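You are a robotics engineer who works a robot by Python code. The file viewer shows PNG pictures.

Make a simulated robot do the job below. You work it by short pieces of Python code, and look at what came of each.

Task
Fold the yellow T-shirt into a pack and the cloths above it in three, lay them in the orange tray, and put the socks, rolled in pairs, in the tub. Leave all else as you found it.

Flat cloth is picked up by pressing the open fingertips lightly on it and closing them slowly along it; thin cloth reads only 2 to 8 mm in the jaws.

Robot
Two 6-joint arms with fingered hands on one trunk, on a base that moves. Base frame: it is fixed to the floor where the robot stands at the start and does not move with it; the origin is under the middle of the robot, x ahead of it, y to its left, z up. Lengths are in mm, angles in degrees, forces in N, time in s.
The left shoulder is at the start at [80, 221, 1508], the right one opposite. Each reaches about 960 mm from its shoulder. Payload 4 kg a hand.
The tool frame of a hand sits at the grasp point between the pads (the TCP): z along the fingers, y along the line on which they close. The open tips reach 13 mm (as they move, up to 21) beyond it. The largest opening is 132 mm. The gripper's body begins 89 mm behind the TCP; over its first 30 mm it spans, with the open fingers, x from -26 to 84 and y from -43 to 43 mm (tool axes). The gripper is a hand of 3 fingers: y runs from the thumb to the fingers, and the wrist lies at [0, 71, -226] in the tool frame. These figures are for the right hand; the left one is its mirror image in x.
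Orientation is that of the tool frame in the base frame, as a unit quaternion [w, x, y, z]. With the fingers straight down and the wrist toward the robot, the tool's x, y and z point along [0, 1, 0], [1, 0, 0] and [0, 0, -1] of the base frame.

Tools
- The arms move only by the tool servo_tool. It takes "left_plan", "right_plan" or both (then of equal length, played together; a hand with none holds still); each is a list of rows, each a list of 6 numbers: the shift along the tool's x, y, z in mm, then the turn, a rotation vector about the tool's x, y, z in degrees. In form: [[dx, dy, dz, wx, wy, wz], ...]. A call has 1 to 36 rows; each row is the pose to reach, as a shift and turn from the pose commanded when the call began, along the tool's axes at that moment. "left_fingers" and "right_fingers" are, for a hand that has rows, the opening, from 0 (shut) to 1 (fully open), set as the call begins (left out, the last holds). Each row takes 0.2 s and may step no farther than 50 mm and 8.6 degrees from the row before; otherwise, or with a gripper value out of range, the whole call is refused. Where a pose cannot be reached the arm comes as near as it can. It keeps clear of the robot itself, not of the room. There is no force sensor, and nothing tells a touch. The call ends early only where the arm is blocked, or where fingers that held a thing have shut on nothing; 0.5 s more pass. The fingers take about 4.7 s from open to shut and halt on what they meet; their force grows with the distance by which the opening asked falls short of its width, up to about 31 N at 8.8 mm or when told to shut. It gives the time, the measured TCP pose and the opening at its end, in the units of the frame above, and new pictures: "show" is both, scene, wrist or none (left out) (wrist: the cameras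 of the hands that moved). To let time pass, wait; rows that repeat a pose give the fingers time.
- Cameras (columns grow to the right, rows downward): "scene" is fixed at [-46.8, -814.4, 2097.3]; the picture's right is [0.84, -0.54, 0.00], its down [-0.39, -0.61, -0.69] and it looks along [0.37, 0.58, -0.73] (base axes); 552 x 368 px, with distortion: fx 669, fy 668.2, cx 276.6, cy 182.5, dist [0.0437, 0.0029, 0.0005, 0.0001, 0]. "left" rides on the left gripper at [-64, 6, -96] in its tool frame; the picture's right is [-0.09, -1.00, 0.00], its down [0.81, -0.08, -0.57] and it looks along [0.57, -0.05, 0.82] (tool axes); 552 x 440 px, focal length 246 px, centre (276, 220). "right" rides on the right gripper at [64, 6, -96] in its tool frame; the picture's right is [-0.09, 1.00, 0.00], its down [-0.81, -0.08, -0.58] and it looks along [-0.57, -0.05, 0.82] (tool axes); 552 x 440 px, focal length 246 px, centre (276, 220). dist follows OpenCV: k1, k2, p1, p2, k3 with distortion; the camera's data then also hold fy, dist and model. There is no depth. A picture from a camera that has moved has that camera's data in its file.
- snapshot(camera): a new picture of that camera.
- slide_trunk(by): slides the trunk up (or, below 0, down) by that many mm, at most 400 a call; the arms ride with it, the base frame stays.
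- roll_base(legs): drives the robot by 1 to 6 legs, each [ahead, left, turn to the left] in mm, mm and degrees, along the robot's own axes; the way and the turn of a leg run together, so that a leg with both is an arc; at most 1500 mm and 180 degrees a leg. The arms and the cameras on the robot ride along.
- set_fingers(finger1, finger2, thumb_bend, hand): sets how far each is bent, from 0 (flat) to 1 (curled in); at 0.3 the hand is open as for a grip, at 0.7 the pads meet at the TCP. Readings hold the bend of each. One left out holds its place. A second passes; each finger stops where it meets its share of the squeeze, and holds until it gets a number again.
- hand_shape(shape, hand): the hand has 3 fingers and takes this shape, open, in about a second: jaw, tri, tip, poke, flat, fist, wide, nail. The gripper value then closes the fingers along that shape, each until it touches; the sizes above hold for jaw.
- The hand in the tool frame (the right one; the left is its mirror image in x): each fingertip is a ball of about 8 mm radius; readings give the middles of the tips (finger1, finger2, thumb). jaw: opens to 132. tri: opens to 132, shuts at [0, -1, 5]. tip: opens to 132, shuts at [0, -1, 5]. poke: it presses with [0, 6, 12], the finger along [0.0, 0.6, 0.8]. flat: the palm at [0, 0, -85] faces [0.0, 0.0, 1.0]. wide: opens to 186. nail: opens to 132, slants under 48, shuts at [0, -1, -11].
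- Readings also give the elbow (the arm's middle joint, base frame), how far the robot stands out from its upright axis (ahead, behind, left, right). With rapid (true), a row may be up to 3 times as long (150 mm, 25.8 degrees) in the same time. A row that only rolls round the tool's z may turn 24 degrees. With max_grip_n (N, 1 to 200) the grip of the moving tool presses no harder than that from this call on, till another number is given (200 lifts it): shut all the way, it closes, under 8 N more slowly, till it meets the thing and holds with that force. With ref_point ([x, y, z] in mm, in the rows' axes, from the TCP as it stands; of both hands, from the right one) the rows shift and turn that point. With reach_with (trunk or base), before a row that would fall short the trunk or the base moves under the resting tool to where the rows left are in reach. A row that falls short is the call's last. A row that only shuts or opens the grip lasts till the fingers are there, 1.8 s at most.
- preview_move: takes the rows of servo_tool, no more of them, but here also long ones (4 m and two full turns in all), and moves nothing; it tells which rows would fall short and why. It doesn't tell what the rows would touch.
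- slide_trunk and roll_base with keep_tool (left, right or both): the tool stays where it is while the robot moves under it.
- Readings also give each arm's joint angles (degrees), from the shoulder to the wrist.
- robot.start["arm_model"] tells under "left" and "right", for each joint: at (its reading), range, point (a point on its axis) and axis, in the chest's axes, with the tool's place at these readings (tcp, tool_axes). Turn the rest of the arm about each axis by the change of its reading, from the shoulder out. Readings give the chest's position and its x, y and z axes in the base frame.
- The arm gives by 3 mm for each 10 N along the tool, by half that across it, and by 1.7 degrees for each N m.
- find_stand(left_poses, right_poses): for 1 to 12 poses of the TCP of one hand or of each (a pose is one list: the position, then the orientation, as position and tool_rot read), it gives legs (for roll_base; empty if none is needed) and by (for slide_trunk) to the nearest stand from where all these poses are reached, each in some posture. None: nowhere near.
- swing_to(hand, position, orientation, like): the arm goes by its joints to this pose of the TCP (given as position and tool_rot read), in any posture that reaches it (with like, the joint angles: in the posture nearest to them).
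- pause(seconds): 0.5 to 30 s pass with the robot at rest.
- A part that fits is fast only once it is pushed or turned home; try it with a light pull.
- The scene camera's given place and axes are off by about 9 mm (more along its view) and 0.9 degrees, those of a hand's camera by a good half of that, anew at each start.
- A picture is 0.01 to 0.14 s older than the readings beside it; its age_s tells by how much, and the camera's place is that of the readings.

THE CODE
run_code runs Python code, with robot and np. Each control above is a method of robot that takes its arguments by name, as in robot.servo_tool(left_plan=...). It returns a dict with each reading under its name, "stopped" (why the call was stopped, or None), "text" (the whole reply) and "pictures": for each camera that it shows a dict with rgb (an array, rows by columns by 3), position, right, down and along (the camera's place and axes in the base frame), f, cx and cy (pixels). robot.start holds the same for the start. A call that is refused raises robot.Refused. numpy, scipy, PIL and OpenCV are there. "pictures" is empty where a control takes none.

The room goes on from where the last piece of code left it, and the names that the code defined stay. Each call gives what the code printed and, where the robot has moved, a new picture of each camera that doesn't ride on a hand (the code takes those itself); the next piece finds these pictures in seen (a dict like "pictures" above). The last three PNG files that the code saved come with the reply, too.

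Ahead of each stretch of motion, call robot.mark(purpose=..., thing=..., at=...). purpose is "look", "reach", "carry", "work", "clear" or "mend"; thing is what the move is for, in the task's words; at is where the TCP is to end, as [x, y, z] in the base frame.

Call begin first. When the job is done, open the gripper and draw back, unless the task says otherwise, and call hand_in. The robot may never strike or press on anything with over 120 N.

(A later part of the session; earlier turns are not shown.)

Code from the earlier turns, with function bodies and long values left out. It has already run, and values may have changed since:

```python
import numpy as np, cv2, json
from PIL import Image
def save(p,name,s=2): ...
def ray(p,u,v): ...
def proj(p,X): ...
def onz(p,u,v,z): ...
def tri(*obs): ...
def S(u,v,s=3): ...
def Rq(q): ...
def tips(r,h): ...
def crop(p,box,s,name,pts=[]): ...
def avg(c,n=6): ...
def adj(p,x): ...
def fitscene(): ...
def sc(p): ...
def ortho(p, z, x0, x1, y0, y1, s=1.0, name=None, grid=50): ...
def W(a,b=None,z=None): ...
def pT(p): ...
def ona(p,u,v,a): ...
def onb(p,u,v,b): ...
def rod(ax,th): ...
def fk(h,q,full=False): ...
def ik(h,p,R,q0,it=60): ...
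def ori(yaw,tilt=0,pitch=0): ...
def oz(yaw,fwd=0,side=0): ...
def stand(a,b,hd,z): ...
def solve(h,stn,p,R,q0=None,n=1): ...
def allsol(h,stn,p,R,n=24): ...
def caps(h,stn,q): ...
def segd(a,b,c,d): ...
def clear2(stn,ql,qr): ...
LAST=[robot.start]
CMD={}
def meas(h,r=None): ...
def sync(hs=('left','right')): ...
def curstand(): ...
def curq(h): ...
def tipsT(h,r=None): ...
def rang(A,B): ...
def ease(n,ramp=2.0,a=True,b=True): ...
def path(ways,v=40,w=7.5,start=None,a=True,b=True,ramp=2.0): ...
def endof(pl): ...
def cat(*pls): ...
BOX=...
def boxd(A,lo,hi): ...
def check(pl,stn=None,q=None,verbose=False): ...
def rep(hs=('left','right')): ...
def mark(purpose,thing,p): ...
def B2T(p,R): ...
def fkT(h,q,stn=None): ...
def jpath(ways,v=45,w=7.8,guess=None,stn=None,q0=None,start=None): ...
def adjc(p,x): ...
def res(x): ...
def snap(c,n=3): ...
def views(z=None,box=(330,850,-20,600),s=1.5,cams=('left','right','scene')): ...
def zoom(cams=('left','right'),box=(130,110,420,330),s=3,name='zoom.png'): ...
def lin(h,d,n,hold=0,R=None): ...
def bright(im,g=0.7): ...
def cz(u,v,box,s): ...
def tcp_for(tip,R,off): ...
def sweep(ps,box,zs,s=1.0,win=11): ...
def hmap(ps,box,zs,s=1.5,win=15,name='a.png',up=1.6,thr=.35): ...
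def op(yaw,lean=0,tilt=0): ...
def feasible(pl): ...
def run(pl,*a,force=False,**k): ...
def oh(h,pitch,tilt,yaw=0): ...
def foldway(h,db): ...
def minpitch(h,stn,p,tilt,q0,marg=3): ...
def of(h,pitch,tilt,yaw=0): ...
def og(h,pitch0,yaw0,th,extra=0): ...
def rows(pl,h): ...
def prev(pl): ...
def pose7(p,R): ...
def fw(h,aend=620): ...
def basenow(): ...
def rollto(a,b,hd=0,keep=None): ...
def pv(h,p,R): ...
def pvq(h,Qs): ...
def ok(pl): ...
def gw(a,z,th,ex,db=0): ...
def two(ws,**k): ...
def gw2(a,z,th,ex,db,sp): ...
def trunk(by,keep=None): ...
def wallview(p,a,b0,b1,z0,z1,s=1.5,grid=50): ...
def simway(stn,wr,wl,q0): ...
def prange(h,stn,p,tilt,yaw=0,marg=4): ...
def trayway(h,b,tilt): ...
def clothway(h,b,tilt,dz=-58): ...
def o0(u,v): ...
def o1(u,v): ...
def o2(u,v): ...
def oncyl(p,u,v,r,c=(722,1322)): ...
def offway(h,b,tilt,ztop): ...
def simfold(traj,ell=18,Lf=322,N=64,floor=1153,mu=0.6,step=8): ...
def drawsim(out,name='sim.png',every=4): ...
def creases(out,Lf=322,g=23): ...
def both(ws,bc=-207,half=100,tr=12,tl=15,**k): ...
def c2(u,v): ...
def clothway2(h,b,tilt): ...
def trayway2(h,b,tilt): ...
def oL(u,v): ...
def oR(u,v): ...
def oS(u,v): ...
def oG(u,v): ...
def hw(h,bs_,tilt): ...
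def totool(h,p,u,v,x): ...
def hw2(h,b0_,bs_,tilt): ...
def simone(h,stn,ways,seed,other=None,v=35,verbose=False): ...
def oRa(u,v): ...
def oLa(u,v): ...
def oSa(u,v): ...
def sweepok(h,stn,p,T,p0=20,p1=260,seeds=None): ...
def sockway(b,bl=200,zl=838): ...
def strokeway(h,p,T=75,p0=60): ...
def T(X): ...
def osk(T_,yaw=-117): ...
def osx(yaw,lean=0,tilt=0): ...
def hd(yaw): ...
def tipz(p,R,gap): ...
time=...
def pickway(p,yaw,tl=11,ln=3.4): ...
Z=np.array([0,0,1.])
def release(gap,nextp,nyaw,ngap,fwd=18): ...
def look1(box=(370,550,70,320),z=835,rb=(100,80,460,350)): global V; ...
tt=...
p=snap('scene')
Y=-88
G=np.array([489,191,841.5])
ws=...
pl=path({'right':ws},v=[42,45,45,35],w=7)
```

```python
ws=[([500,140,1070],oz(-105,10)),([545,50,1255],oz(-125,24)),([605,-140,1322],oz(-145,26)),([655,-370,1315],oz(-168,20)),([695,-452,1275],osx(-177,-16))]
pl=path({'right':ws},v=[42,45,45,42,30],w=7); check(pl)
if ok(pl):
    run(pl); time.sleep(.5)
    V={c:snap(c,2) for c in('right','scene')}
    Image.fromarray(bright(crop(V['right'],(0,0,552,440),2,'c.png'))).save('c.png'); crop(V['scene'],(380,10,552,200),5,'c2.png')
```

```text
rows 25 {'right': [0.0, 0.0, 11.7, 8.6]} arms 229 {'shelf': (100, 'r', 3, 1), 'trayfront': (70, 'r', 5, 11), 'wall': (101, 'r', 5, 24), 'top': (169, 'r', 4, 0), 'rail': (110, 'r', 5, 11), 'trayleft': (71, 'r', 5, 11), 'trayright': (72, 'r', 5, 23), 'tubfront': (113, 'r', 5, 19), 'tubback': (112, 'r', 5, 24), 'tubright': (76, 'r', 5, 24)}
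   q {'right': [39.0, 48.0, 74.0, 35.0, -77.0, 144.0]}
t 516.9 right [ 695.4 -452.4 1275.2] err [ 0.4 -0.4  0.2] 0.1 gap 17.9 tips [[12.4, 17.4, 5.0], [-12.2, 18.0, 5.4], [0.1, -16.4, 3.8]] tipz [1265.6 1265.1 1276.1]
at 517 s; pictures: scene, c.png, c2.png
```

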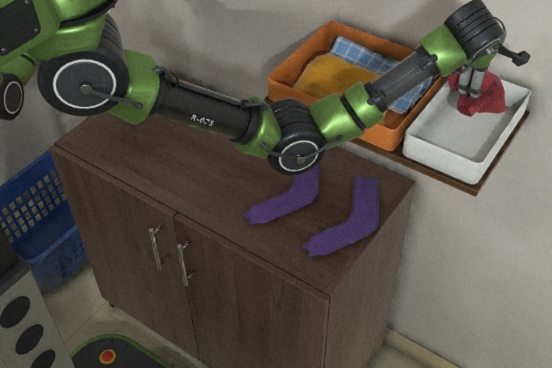

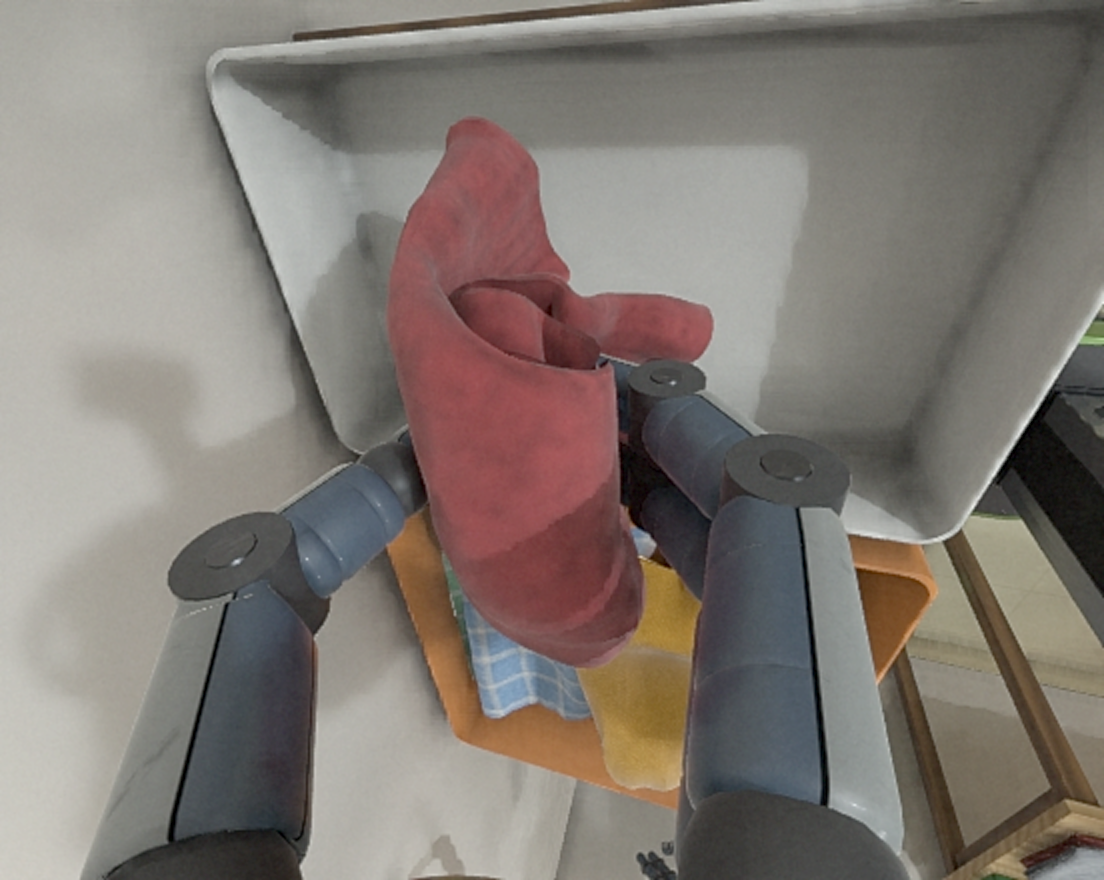

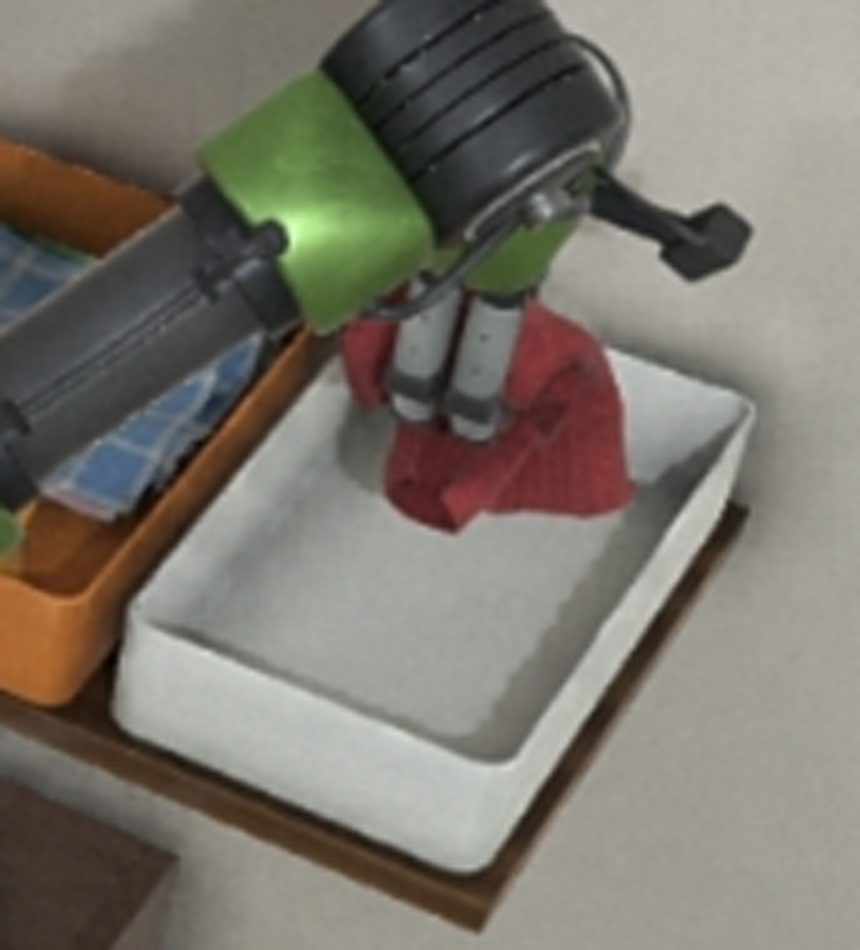

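```python
bs=(380,10,552,200); br=(0,0,552,440)
for s_,r_ in (((632,495),(470,120)),((490,510),(568,275)),((455,530),(710,320)),((345,345),(600,660)),((752,402),(210,58)),((135,605),(945,540))):
    X,e=tri((V['scene'],*cz(*s_,bs,5)),(V['right'],*cz(*r_,br,2))); print(X,e,(CMD['right'][1].T@(X-CMD['right'][0])).round())
for uv in ((210,58),(345,450),(945,540),(1100,5)): print(onz(V['right'],*cz(*uv,br,2),1211))
```

```text
[ 726.1 -515.8 1218.2] [0.1, 0.1] [ 65. -11.  62.]
[ 702.6 -469.6 1205. ] [0.3, 0.3] [18. 13. 69.]
[ 654.8 -468.8 1230.1] [1.2, 1.2] [15. 52. 32.]
[ 666.9 -405.8 1293.7] [7.4, 7.4] [-48.  19. -25.]
[ 810.2 -533.6 1216.3] [0.3, 0.3] [ 88. -90.  87.]
[ 562.8 -382.5 1213.4] [2.0, 2.0] [-76. 140.  24.]
[ 815.2 -533.8 1211. ]
[ 818.3 -379.5 1211. ]
[ 561.6 -382.8 1211. ]
[ 589.3 -530.9 1211. ]
at 517 s; pictures: none, as the robot has not moved
```

```python
pl=path({'right':[([672,-450,1228],osx(-179,2)),([690,-450,1208],osx(-179,3)),([728,-450,1189],osx(-179,-4)),([744,-450,1179],osx(-179,-13))]},v=[18,12,13,9],w=6); check(pl)
if ok(pl):
    run(pl)
    V={c:snap(c,2) for c in('right','scene')}
    Image.fromarray(bright(crop(V['right'],(0,0,552,440),2,'c.png'))).save('c.png'); crop(V['scene'],(380,10,552,200),5,'c2.png')
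```

```text
rows 12 {'right': [0.0, 0.0, 25.0, 5.1]} arms 322 {'shelf': (10, 'r', 5, 11), 'trayfront': (86, 'r', 5, 3), 'wall': (50, 'r', 5, 11), 'top': (440, 'r', 4, 11), 'rail': (351, 'r', 1, 8), 'trayleft': (242, 'r', 1, 11), 'trayright': (32, 'r', 5, 7), 'tubfront': (80, 'r', 5, 3), 'tubback': (37, 'r', 5, 11), 'tubright': (43, 'r', 5, 11)}
   q {'right': [35.0, 51.0, 53.0, 33.0, -62.0, 139.0]}
t 519.9 right [ 744.4 -450.1 1179.9] err [ 0.4 -0.1  0.9] 0.3 gap 17.9 tips [[12.4, 17.4, 5.0], [-12.2, 18.0, 5.4], [0.1, -16.4, 3.8]] tipz [1171.1 1170.6 1179.9]
at 520 s; pictures: scene, c.png, c2.png
```

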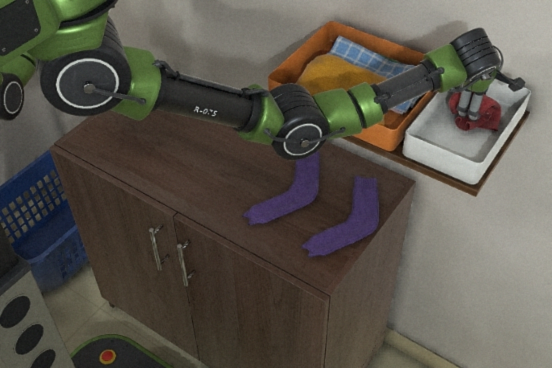

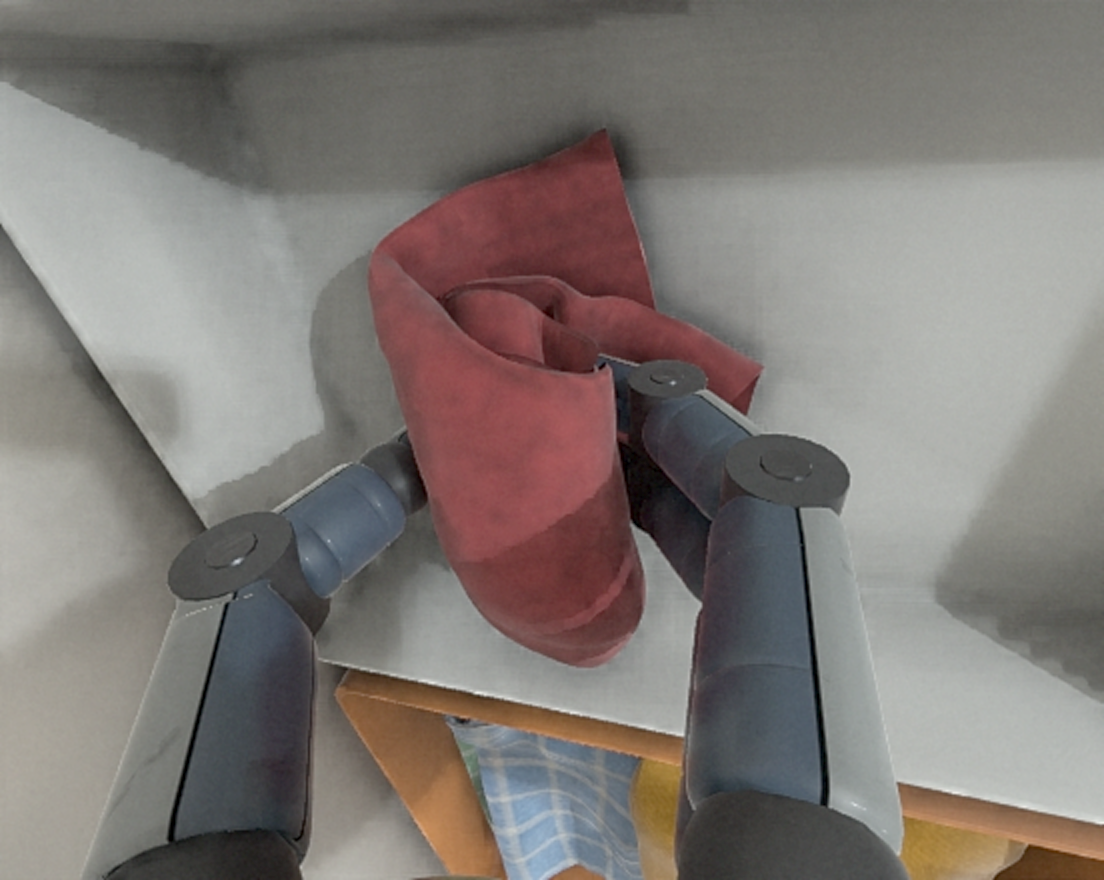

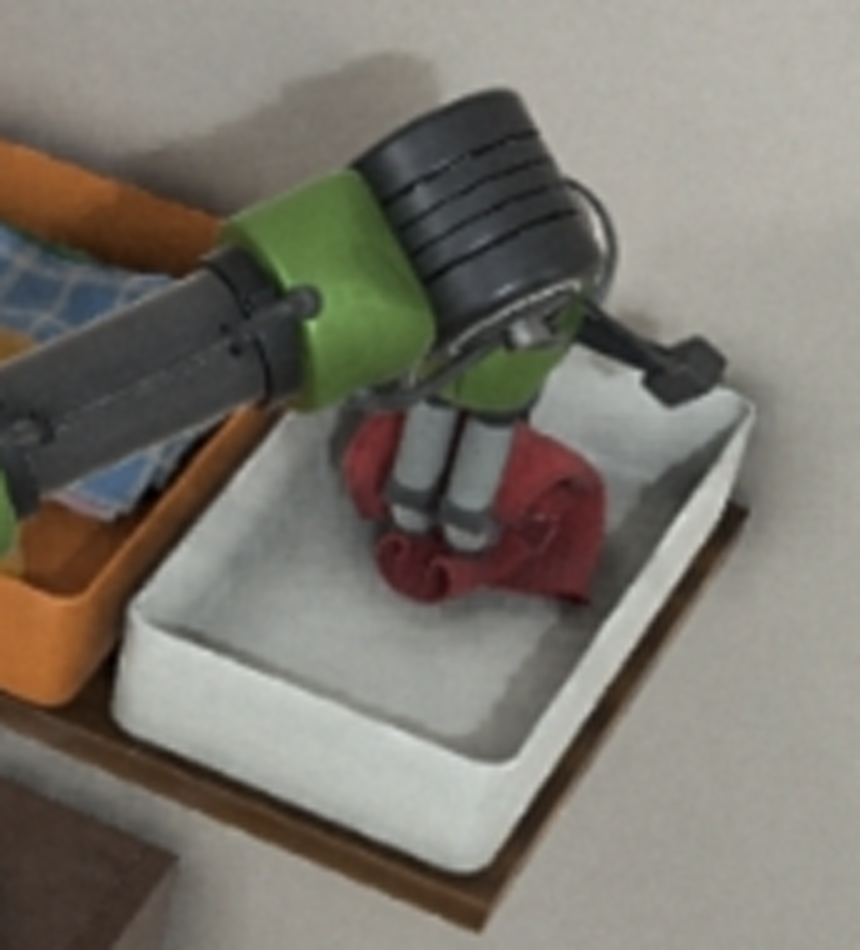

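```python
mark('clear','red sock roll',[700,-450,1290])
run({'right':lin('right',[0,0,0],1,0)},fr=66/132,max_grip_n=200)
pl=path({'right':[([738,-450,1225],osx(-179,-14)),([700,-448,1290],osx(-174,-18))]},v=[16,28]); check(pl)
if ok(pl):
    run(pl)
    V={c:snap(c,2) for c in('right','scene')}
    Image.fromarray(bright(crop(V['right'],(60,20,460,340),3,'c.png'))).save('c.png'); crop(V['scene'],(380,10,552,200),5,'c2.png')
```

```text
t 521.5 right [ 744.4 -449.9 1180.4] err [0.4 0.1 1.4] 0.3 gap 65.9 tips [[11.9, 41.1, 5.5], [-12.0, 40.6, 6.0], [-0.6, -41.7, 4.3]] tipz [1165.8 1165.4 1185.6]
rows 7 {'right': [0.0, 0.0, 28.9, 5.3]} arms 322 {'shelf': (15, 'r', 5, 0), 'trayfront': (97, 'r', 1, 0), 'wall': (51, 'r', 5, 0), 'top': (445, 'r', 1, 6), 'rail': (358, 'r', 1, 0), 'trayleft': (243, 'r', 1, 0), 'trayright': (32, 'r', 5, 0), 'tubfront': (101, 'r', 2, 0), 'tubback': (38, 'r', 5, 0), 'tubright': (43, 'r', 5, 0)}
   q {'right': [39.0, 49.0, 75.0, 38.0, -78.0, 143.0]}
t 523.6 right [ 700.7 -448.1 1289.8] err [ 0.7 -0.1 -0.2] 0.1 gap 66.2 tips [[11.5, 42.2, 5.8], [-12.0, 40.6, 6.0], [-0.6, -41.7, 4.3]] tipz [1271.2 1271.5 1298.7]
at 524 s; pictures: scene, c.png, c2.png
```

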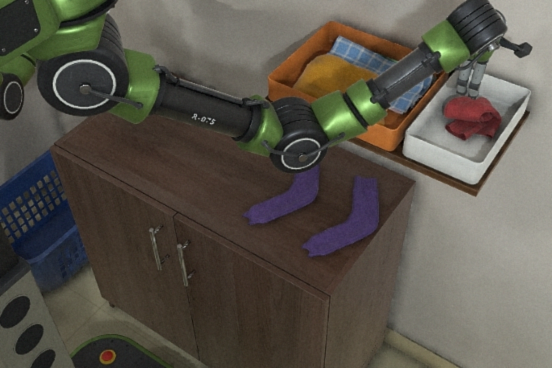

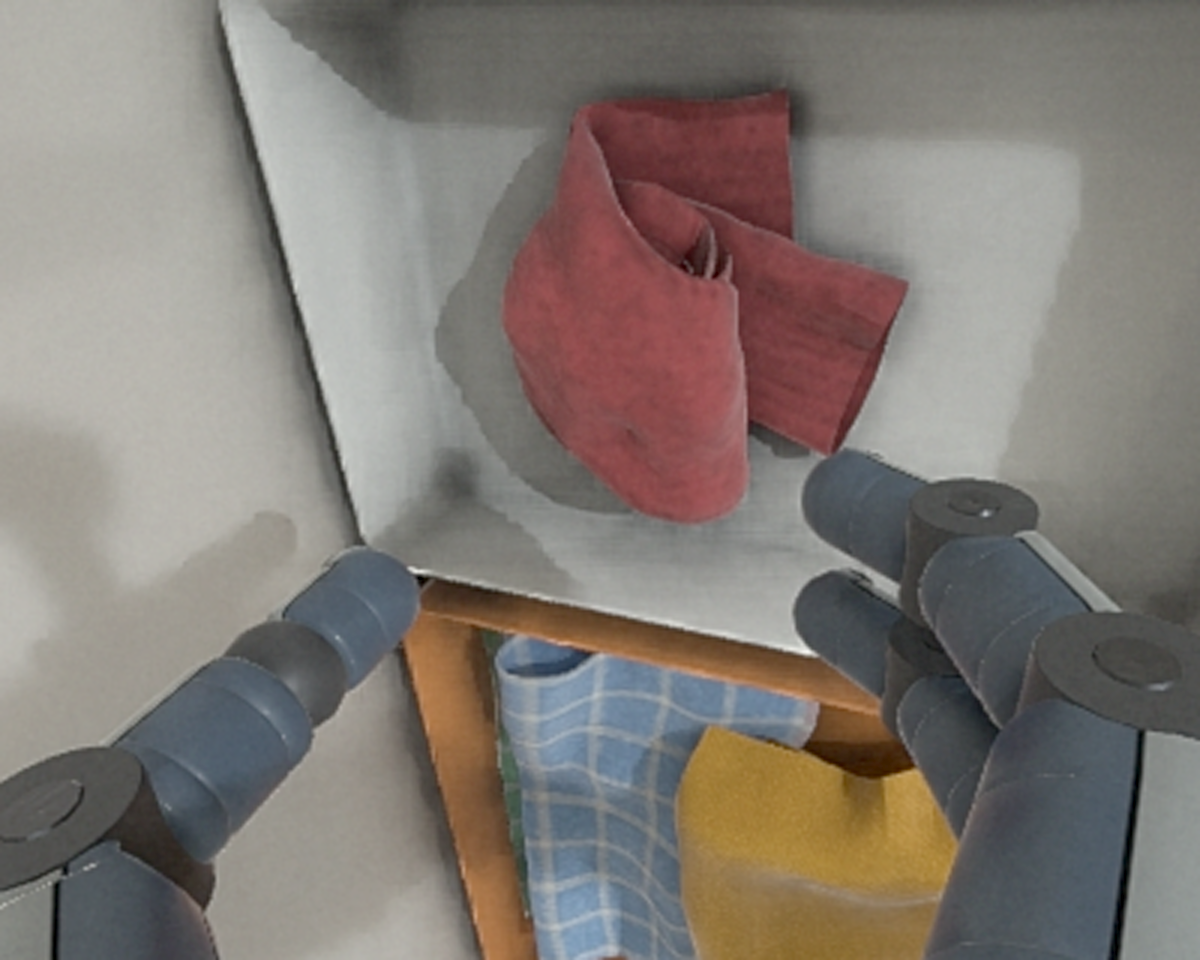

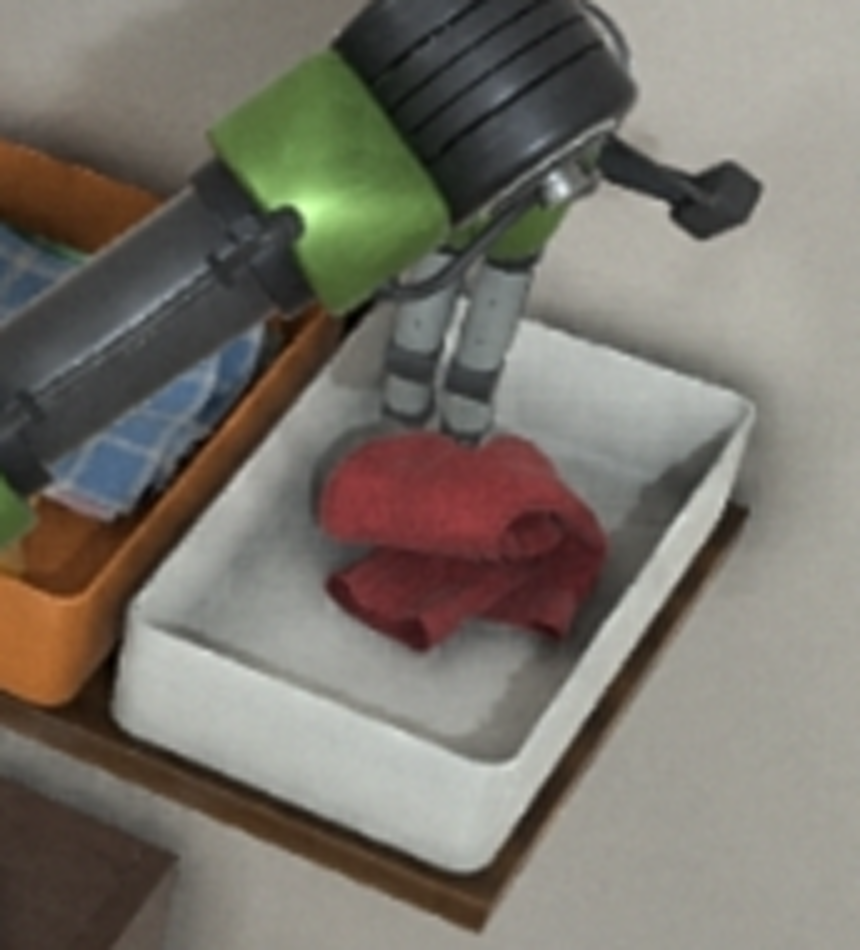

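```python
Image.fromarray(bright(ortho(V['right'],1165,600,830,-550,-360,3))).save('top.png')
Image.fromarray(bright(ortho(V['scene'],823,420,800,-340,20,2))).save('c.png')
def pickway(p,yaw,tl=4,ln=1.8):
    p=np.array(p,float); d=hd(yaw)
    return [(p-45*d+[0,0,50],osx(yaw,26,14)),(p-20*d+[0,0,18],osx(yaw,15,11)),(p-5*d+[0,0,7],osx(yaw,ln+2,tl+2)),(p,osx(yaw,ln,tl))]
P3=[506,-239,832.8]
for yw,tl in ((-28,4),(-34,4),(-30,7)):
    w=pickway(P3,yw,tl,1.2+.22*tl); simone('right',curstand(),w,[20,20,60,10,-90,0],v=8)
w=pickway(P3,-30,5,2.3)
pl=path({'right':[([520,-400,1275],oz(-145,26)),([440,-320,1100],oz(-90,34)),([445,-250,960],oz(-45,34,10)),w[0],w[1]]},v=[42,45,42,35,18],w=7.8); check(pl); print(ok(pl))
```

```text
start [  29.   -1.   88.   11. -101.   -8.] 0
rows 10 {'right': [0.0, 0.0, 7.9, 10.3]} arms 322 {'shelf': (3, 'r', 3, 6), 'trayfront': (28, 'r', 3, 6), 'wall': (213, 'r', 3, 9), 'top': (82, 'r', 4, 9), 'rail': (341, 'r', 3, 9), 'trayleft': (163, 'r', 2, 9), 'trayright': (55, 'r', 3, 7), 'tubfront': (64, 'r', 3, 7), 'tubback': (239, 'r', 3, 9), 'tubright': (193, 'r', 3, 7)}
   q {'right': [24.0, 28.0, 38.0, 5.0, -104.0, 2.0]}
start [  28.   -2.   89.   12. -100.   -1.] 0
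rows 10 {'right': [0.0, 0.0, 8.3, 10.3]} arms 322 {'shelf': (3, 'r', 3, 7), 'trayfront': (28, 'r', 3, 6), 'wall': (217, 'r', 3, 9), 'top': (82, 'r', 4, 9), 'rail': (345, 'r', 3, 9), 'trayleft': (160, 'r', 3, 3), 'trayright': (56, 'r', 3, 7), 'tubfront': (65, 'r', 3, 7), 'tubback': (240, 'r', 3, 9), 'tubright': (191, 'r', 3, 8)}
   q {'right': [25.0, 27.0, 40.0, 9.0, -104.0, 7.0]}
start [  29.   -2.   88.   11. -101.   -6.] 0
rows 10 {'right': [0.0, 0.0, 8.3, 9.7]} arms 322 {'shelf': (5, 'r', 3, 7), 'trayfront': (29, 'r', 3, 6), 'wall': (222, 'r', 3, 9), 'top': (82, 'r', 4, 9), 'rail': (351, 'r', 3, 9), 'trayleft': (162, 'r', 3, 4), 'trayright': (56, 'r', 3, 8), 'tubfront': (63, 'r', 3, 7), 'tubback': (242, 'r', 3, 9), 'tubright': (186, 'r', 3, 8)}
   q {'right': [26.0, 27.0, 40.0, 8.0, -104.0, 1.0]}
rows 28 {'right': [32.7, 8.1, 0.0, 9.7]} arms 322 {'shelf': (20, 'r', 3, 27), 'trayfront': (39, 'r', 3, 27), 'wall': (114, 'r', 5, 0), 'top': (95, 'r', 4, 27), 'rail': (353, 'r', 3, 26), 'trayleft': (156, 'r', 3, 25), 'trayright': (57, 'r', 5, 4), 'tubfront': (52, 'r', 5, 4), 'tubback': (131, 'r', 5, 0), 'tubright': (92, 'r', 5, 0)}
   q {'right': [27.0, 10.0, 69.0, 10.0, -104.0, -2.0]}
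PREVIEW right hand would fall short: row 11, 12, 13, 14, 15, 16, 17, 18, 19, 20, 21, 22, 23, 24, 25, 26, 27, 28 (row 11: joint 5 at its end (1 is at the shoulder); short by 8.0 mm and 2.0 degrees; another posture of the arm reaches the last pose; with reach_with the robot looks for a place from which the rows are in reach)
right fingertips at the last pose, as now bent (base frame): [[583.0, -6.0, 859.0], [580.0, -30.0, 854.0], [501.0, -9.0, 836.0]]
False
at 524 s; pictures: scene, top.png, c.png
```

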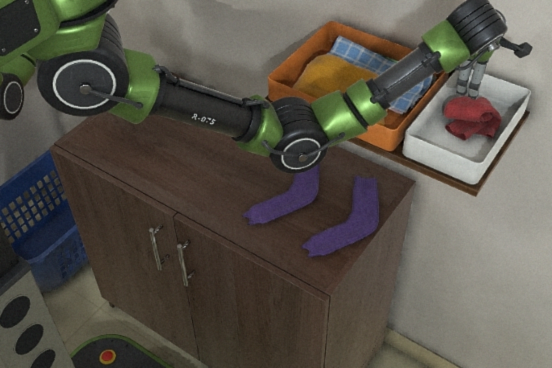

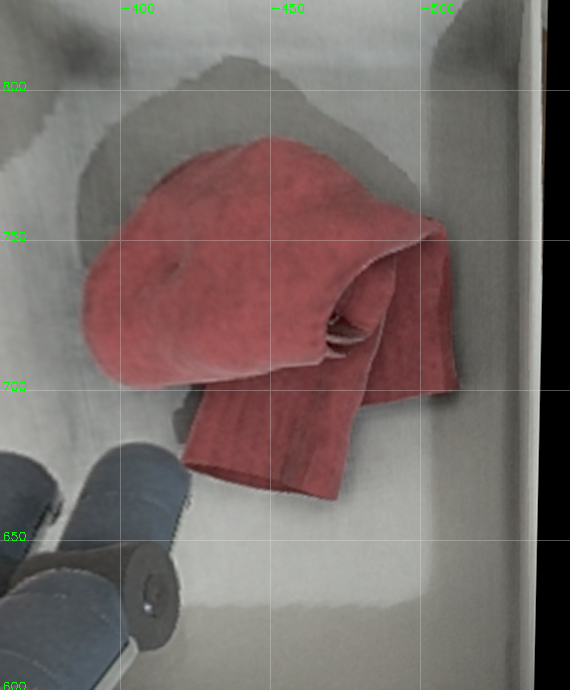

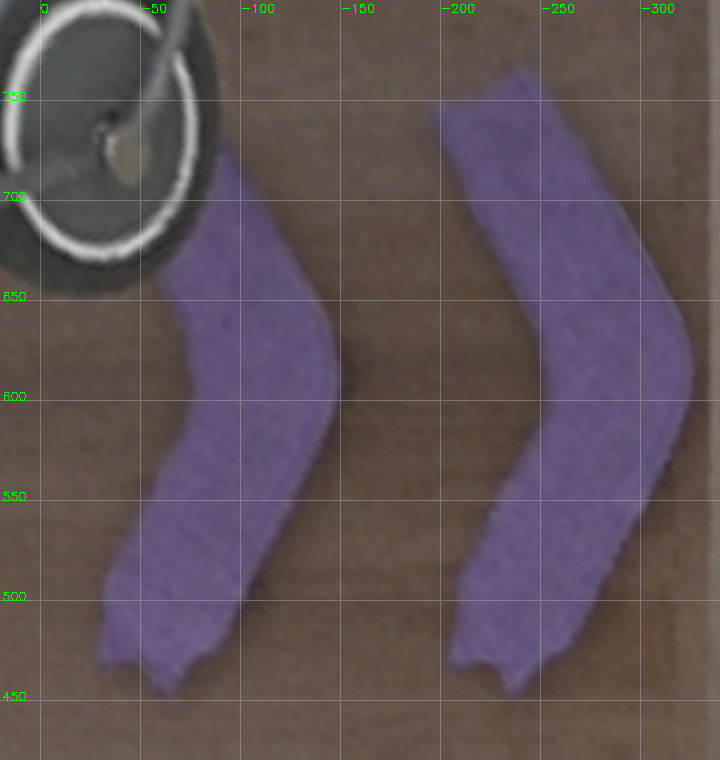

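```python
pl=path({'right':[([530,-400,1275],oz(-148,32)),([455,-320,1100],oz(-92,46)),([448,-250,960],oz(-46,38,8)),w[0],w[1]]},v=[42,45,42,35,18],w=7.8); check(pl)
if ok(pl):
    mark('reach','purple sock',P3)
    run(pl,fr=37/132)
    p=snap('right'); crop(p,(130,90,460,330),3,'c.png',proj(p,tipz(*w[-1],36)-[0,0,5]))
```

```text
rows 28 {'right': [5.5, 1.3, 0.0, 10.0]} arms 322 {'shelf': (20, 'r', 3, 27), 'trayfront': (39, 'r', 3, 27), 'wall': (114, 'r', 5, 0), 'top': (95, 'r', 4, 27), 'rail': (353, 'r', 3, 26), 'trayleft': (156, 'r', 3, 25), 'trayright': (49, 'r', 5, 7), 'tubfront': (47, 'r', 5, 7), 'tubback': (132, 'r', 5, 0), 'tubright': (92, 'r', 5, 0)}
   q {'right': [27.0, 10.0, 69.0, 10.0, -104.0, -2.0]}
PREVIEW right hand would fall short: row 17, 18 (row 17: joint 5 at its end (1 is at the shoulder); short by 16.0 mm and 5.0 degrees; another posture of the arm reaches the last pose; with reach_with the robot looks for a place from which the rows are in reach)
right fingertips at the last pose, as now bent (base frame): [[583.0, -6.0, 859.0], [580.0, -30.0, 854.0], [501.0, -9.0, 836.0]]
at 524 s; pictures: scene
```

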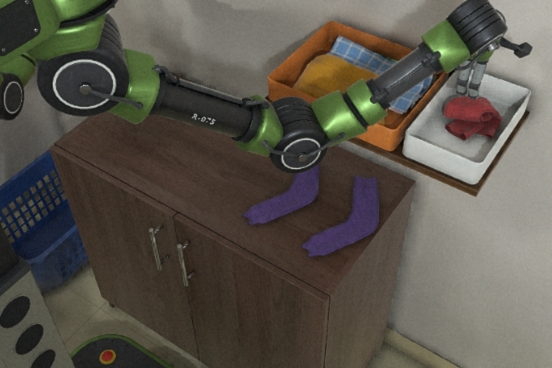

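```python
pl=path({'right':[([530,-400,1275],oz(-148,32)),([455,-320,1085],oz(-96,50)),([448,-250,945],oz(-48,42,10)),w[0],w[1]]},v=[42,45,42,35,18],w=7.8); check(pl)
if ok(pl):
    mark('reach','purple sock',P3)
    run(pl,fr=37/132)
    p=snap('right'); crop(p,(130,90,460,330),3,'c.png',proj(p,tipz(*w[-1],36)-[0,0,5]))
```

```text
rows 29 {'right': [0.0, 0.0, 3.0, 10.9]} arms 322 {'shelf': (20, 'r', 3, 28), 'trayfront': (39, 'r', 3, 28), 'wall': (114, 'r', 5, 0), 'top': (95, 'r', 4, 28), 'rail': (353, 'r', 3, 27), 'trayleft': (156, 'r', 3, 26), 'trayright': (48, 'r', 5, 8), 'tubfront': (46, 'r', 5, 8), 'tubback': (131, 'r', 5, 0), 'tubright': (92, 'r', 5, 0)}
   q {'right': [27.0, 10.0, 69.0, 10.0, -104.0, -2.0]}
t 530.7 right [ 489.7 -228.8  851.3] err [1.  0.2 0.5] 0.3 gap 36.8 tips [[12.1, 26.3, 4.9], [-12.8, 25.9, 5.2], [-0.1, -28.1, 3.7]] tipz [855.7 850.6 840.5]
at 531 s; pictures: scene, c.png
```

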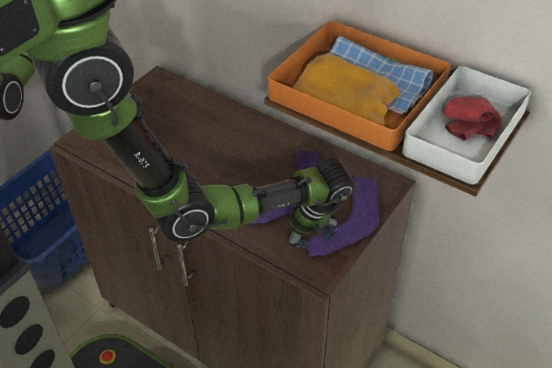

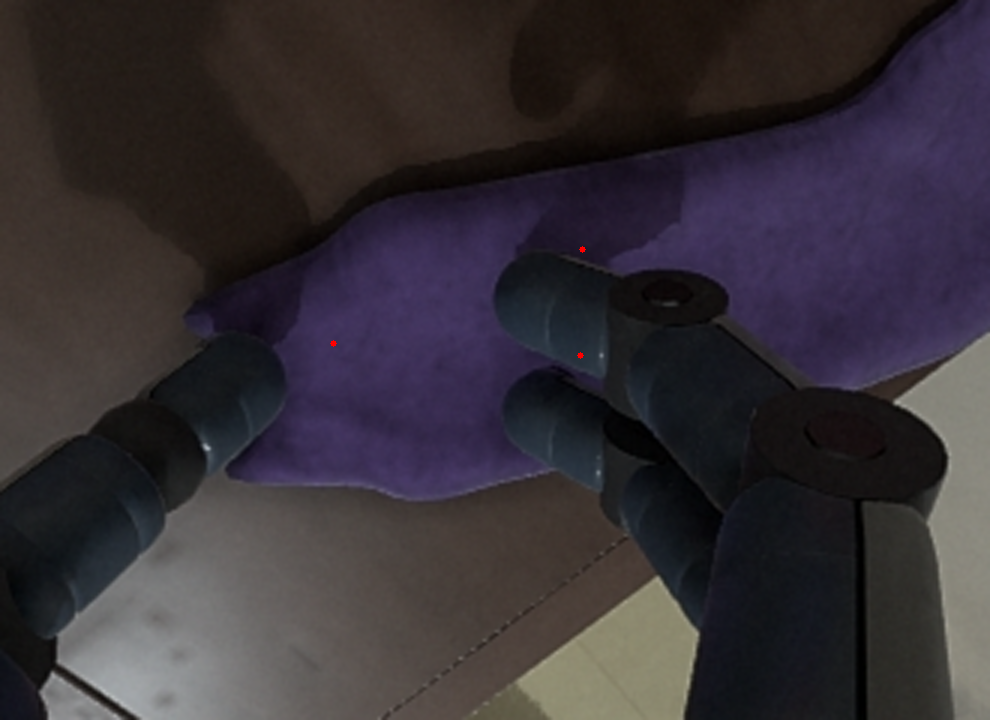

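```python
P3=np.array([504.5,-241,832.9]); w=pickway(P3,-28,3,1.9)
pl=path({'right':w[2:]},v=[11,6]); check(pl)
if ok(pl):
    run(pl)
    run({'right':lin('right',[0,0,0],1,0)},fr=0,max_grip_n=200)
    zoom(('right',),(130,110,420,350),3,'z1.png')
```

```text
rows 5 {'right': [0.0, 0.0, 7.7, 10.8]} arms 322 {'shelf': (1, 'r', 3, 1), 'trayfront': (26, 'r', 3, 1), 'wall': (212, 'r', 3, 4), 'top': (83, 'r', 4, 4), 'rail': (339, 'r', 3, 3), 'trayleft': (162, 'r', 2, 4), 'trayright': (55, 'r', 3, 2), 'tubfront': (64, 'r', 3, 2), 'tubback': (239, 'r', 3, 4), 'tubright': (193, 'r', 3, 2)}
   q {'right': [24.0, 29.0, 37.0, 5.0, -104.0, 2.0]}
t 532.3 right [ 505.  -240.3  836. ] err [0.5 0.7 3.1] 0.6 gap 37.8 tips [[12.1, 26.3, 4.9], [-12.8, 25.9, 5.2], [-0.1, -28.1, 3.7]] tipz [832.4 830.8 831.6]
t 535.1 right [ 506.4 -240.6  835.3] err [1.9 0.4 2.4] 0.1 gap 0.0 tips [[12.2, 2.5, 4.5], [-11.1, 3.7, 5.4], [0.0, -7.5, 2.8]] tipz [831.5 829.4 832.3]
at 535 s; pictures: scene, z1.png
```

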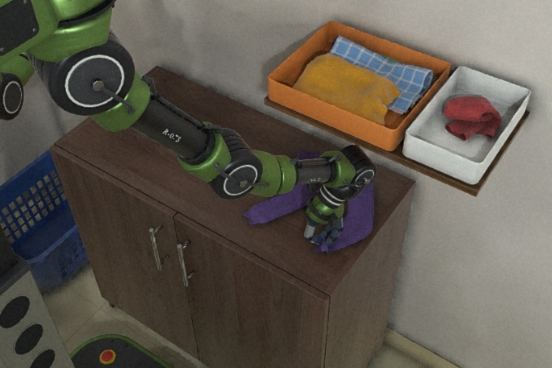

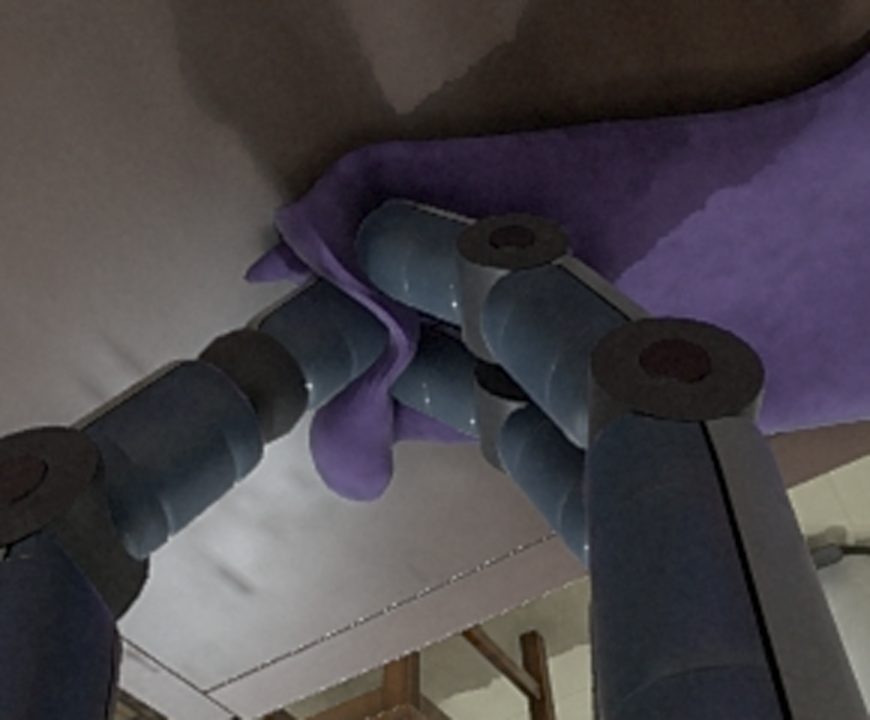

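```python
Y=-28
pl=path({'right':[([498,-237,845],osx(Y,9,5)),([484,-212,892],osx(Y,26,8)),([484,-135,905],osx(Y,29,5)),([503,-82,872],osx(Y,25,4)),([521,-74,849],osx(Y,17,4))]},v=[12,25,32,25,14],w=7); check(pl)
if ok(pl):
    mark('carry','purple sock',[524,-76,840])
    run(pl); look1((420,640,-200,30),z=826)
```

```text
rows 13 {'right': [0.0, 0.0, 8.5, 14.9]} arms 322 {'shelf': (-4, 'r', 3, 12), 'trayfront': (20, 'r', 3, 12), 'wall': (223, 'r', 3, 0), 'top': (85, 'r', 4, 0), 'rail': (249, 'r', 3, 12), 'trayleft': (23, 'r', 3, 12), 'trayright': (57, 'r', 3, 0), 'tubfront': (67, 'r', 3, 0), 'tubback': (247, 'r', 3, 0), 'tubright': (197, 'r', 3, 0)}
   q {'right': [2.0, 9.0, 71.0, 13.0, -100.0, 24.0]}
t 538.6 right [521.1 -73.3 850.5] err [0.1 0.7 1.5] 0.3 gap 0.0 tips [[12.2, 2.5, 4.5], [-11.1, 3.7, 5.4], [0.0, -7.5, 2.8]] tipz [847.8 845.7 845.6]
at 539 s; pictures: scene, c.png
```

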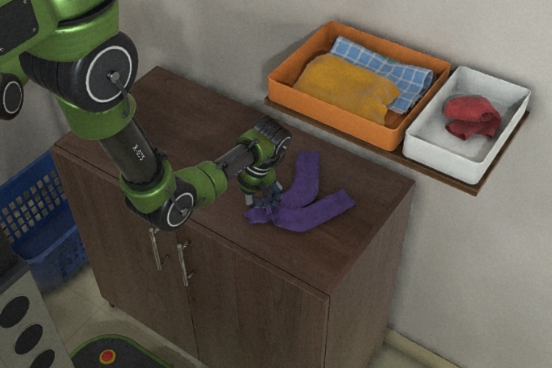

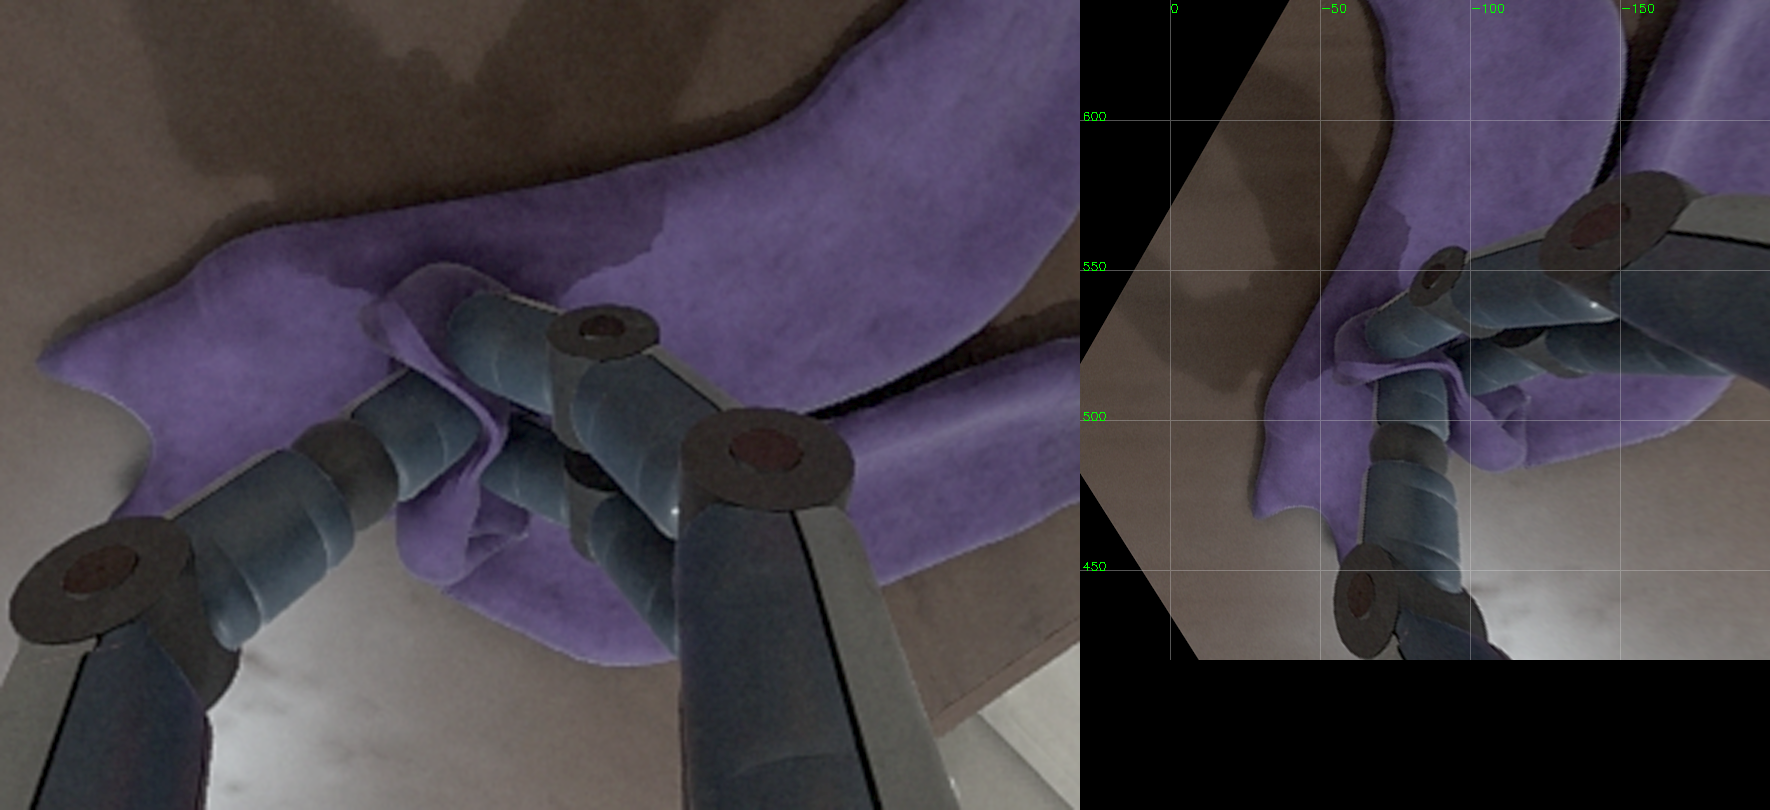

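```python
d=hd(Y); F=np.array([523,-75.5,0])
pl1=path({'right':[(F-3*d+840*Z,osx(Y,13,4))]},v=5); check(pl1)
pl2={'right':[(F-(3+23*f)*d+(840-1.2*min(1,2*f))*Z,osx(Y,13-11*min(1,1.7*f),4)) for f in np.clip((np.arange(1,11)-.5)/9,0,1)]}
check(cat(pl1,pl2)); print(tipz(*pl2['right'][-1],42).round(1))
stn=curstand(); q=curq('right')
for p_,R_ in pl1['right'][-1:]+pl2['right']:
    q=solve('right',stn,p_,R_,q)[0]; c_=caps('right',stn,q)
    print([round(boxd(c_[j][0]+(c_[j][1]-c_[j][0])*np.linspace(0,1,10)[:,None],*BOX['shelf'])) for j in (2,3)],end=' ')
```

```text
rows 4 {'right': [0.0, 0.0, 14.0, 2.3]} arms 322 {'shelf': (-4, 'r', 3, 0), 'trayfront': (20, 'r', 3, 0), 'wall': (246, 'r', 3, 3), 'top': (87, 'r', 4, 3), 'rail': (249, 'r', 3, 1), 'trayleft': (23, 'r', 3, 0), 'trayright': (203, 'r', 3, 3), 'tubfront': (219, 'r', 3, 3), 'tubback': (343, 'r', 3, 3), 'tubright': (369, 'r', 3, 3)}
   q {'right': [3.0, 12.0, 66.0, 14.0, -101.0, 23.0]}
rows 14 {'right': [0.0, 0.0, 6.9, 2.3]} arms 322 {'shelf': (-4, 'r', 3, 0), 'trayfront': (20, 'r', 3, 0), 'wall': (218, 'r', 3, 9), 'top': (87, 'r', 4, 3), 'rail': (244, 'r', 3, 8), 'trayleft': (23, 'r', 3, 0), 'trayright': (193, 'r', 3, 9), 'tubfront': (208, 'r', 3, 9), 'tubback': (318, 'r', 3, 9), 'tubright': (357, 'r', 3, 9)}
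   q {'right': [4.0, 16.0, 58.0, 18.0, -108.0, 22.0]}
[[531.5 -66.1 835.7]
 [520.4 -87.3 834. ]
 [474.3 -49.3 833.8]]
[52, 46] [52, 45] [52, 45] [53, 46] [53, 48] [53, 50] [53, 52] [54, 51] [55, 51] [56, 51] [56, 51]
at 539 s; pictures: none, as the robot has not moved
```

```python
pl1=path({'right':[(F-3*d+839.5*Z,osx(Y,13,6))]},v=5)
pl2={'right':[(F-(3+21*f)*d+(839.5-1.3*min(1,2*f))*Z,osx(Y,13-11.5*min(1,1.7*f),6-3*f)) for f in np.clip((np.arange(1,11)-.5)/9,0,1)]}
run(pl1)
mark('reach','both purple toes',pl2['right'][-1][0])
run(pl2,fr=38/132); look1((420,640,-200,30),z=826)
```

```text
t 540.0 right [521.2 -73.5 840.5] err [0.8 0.6 1. ] 0.2 gap 0.0 tips [[12.2, 2.5, 4.5], [-11.1, 3.7, 5.4], [0.0, -7.5, 2.8]] tipz [838.  834.9 836.1]
t 542.7 right [502.6 -63.3 838.8] err [0.8 1.  0.6] 0.1 gap 25.0 tips [[12.5, 19.9, 4.8], [-11.8, 18.8, 5.0], [0.1, -21.7, 4.0]] tipz [835.2 833.7 834.2]
at 543 s; pictures: scene, c.png
```

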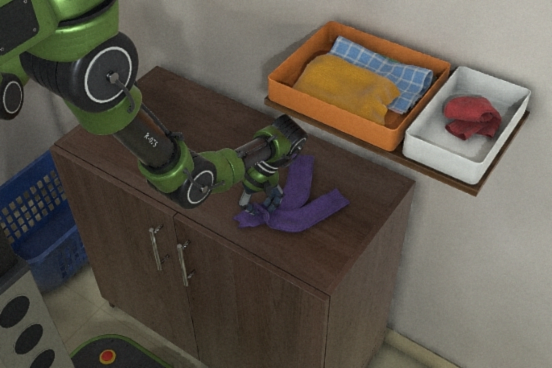

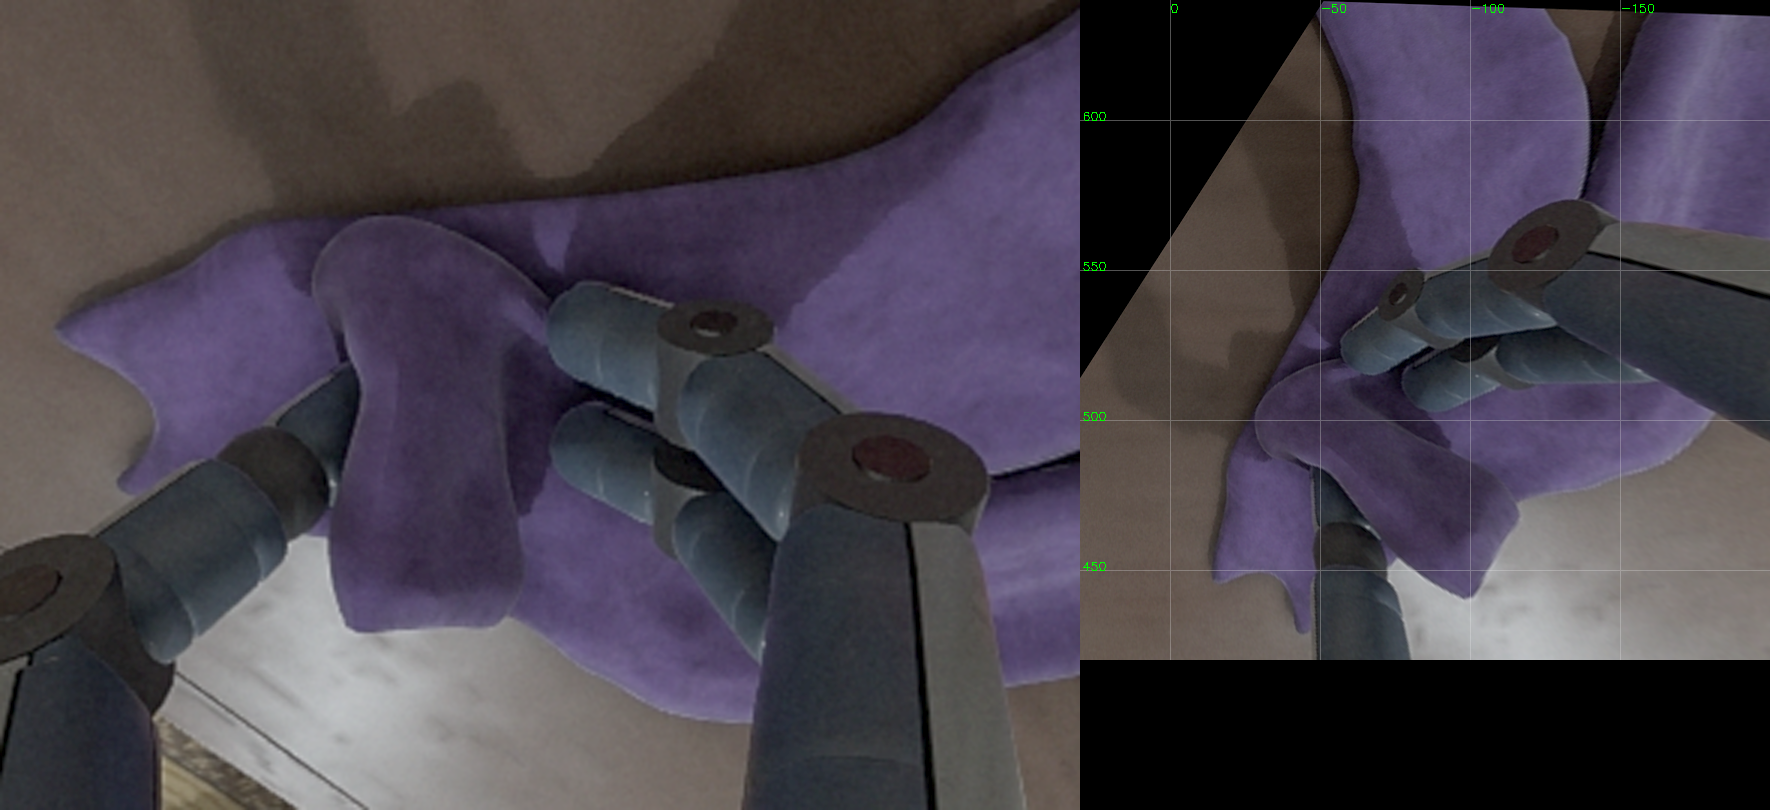

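```python
p0,R0=CMD['right']
mark('mend','purple socks',p0-18*d+22*Z)
pl=path({'right':[(p0-8*d+8*Z,osx(Y,4,4)),(p0-22*d+26*Z,osx(Y,12,6))]},v=[7,12]); check(pl)
if ok(pl):
    run(pl,fr=46/132); look1((400,620,-200,30),z=830)
```

```text
rows 5 {'right': [0.0, 0.0, 6.2, 7.3]} arms 322 {'shelf': (-8, 'r', 3, 2), 'trayfront': (16, 'r', 3, 2), 'wall': (223, 'r', 3, 0), 'top': (89, 'r', 4, 0), 'rail': (244, 'r', 3, 1), 'trayleft': (20, 'r', 3, 2), 'trayright': (198, 'r', 3, 0), 'tubfront': (214, 'r', 3, 0), 'tubback': (325, 'r', 3, 0), 'tubright': (363, 'r', 3, 0)}
   q {'right': [2.0, 4.0, 79.0, 17.0, -107.0, 25.0]}
t 544.6 right [483.4 -53.1 864.8] err [1.  0.8 0.6] 0.2 gap 45.4 tips [[12.4, 31.1, 6.0], [-12.0, 31.0, 4.8], [0.7, -32.2, 4.1]] tipz [866.6 865.2 854.3]
at 545 s; pictures: scene, c.png
```

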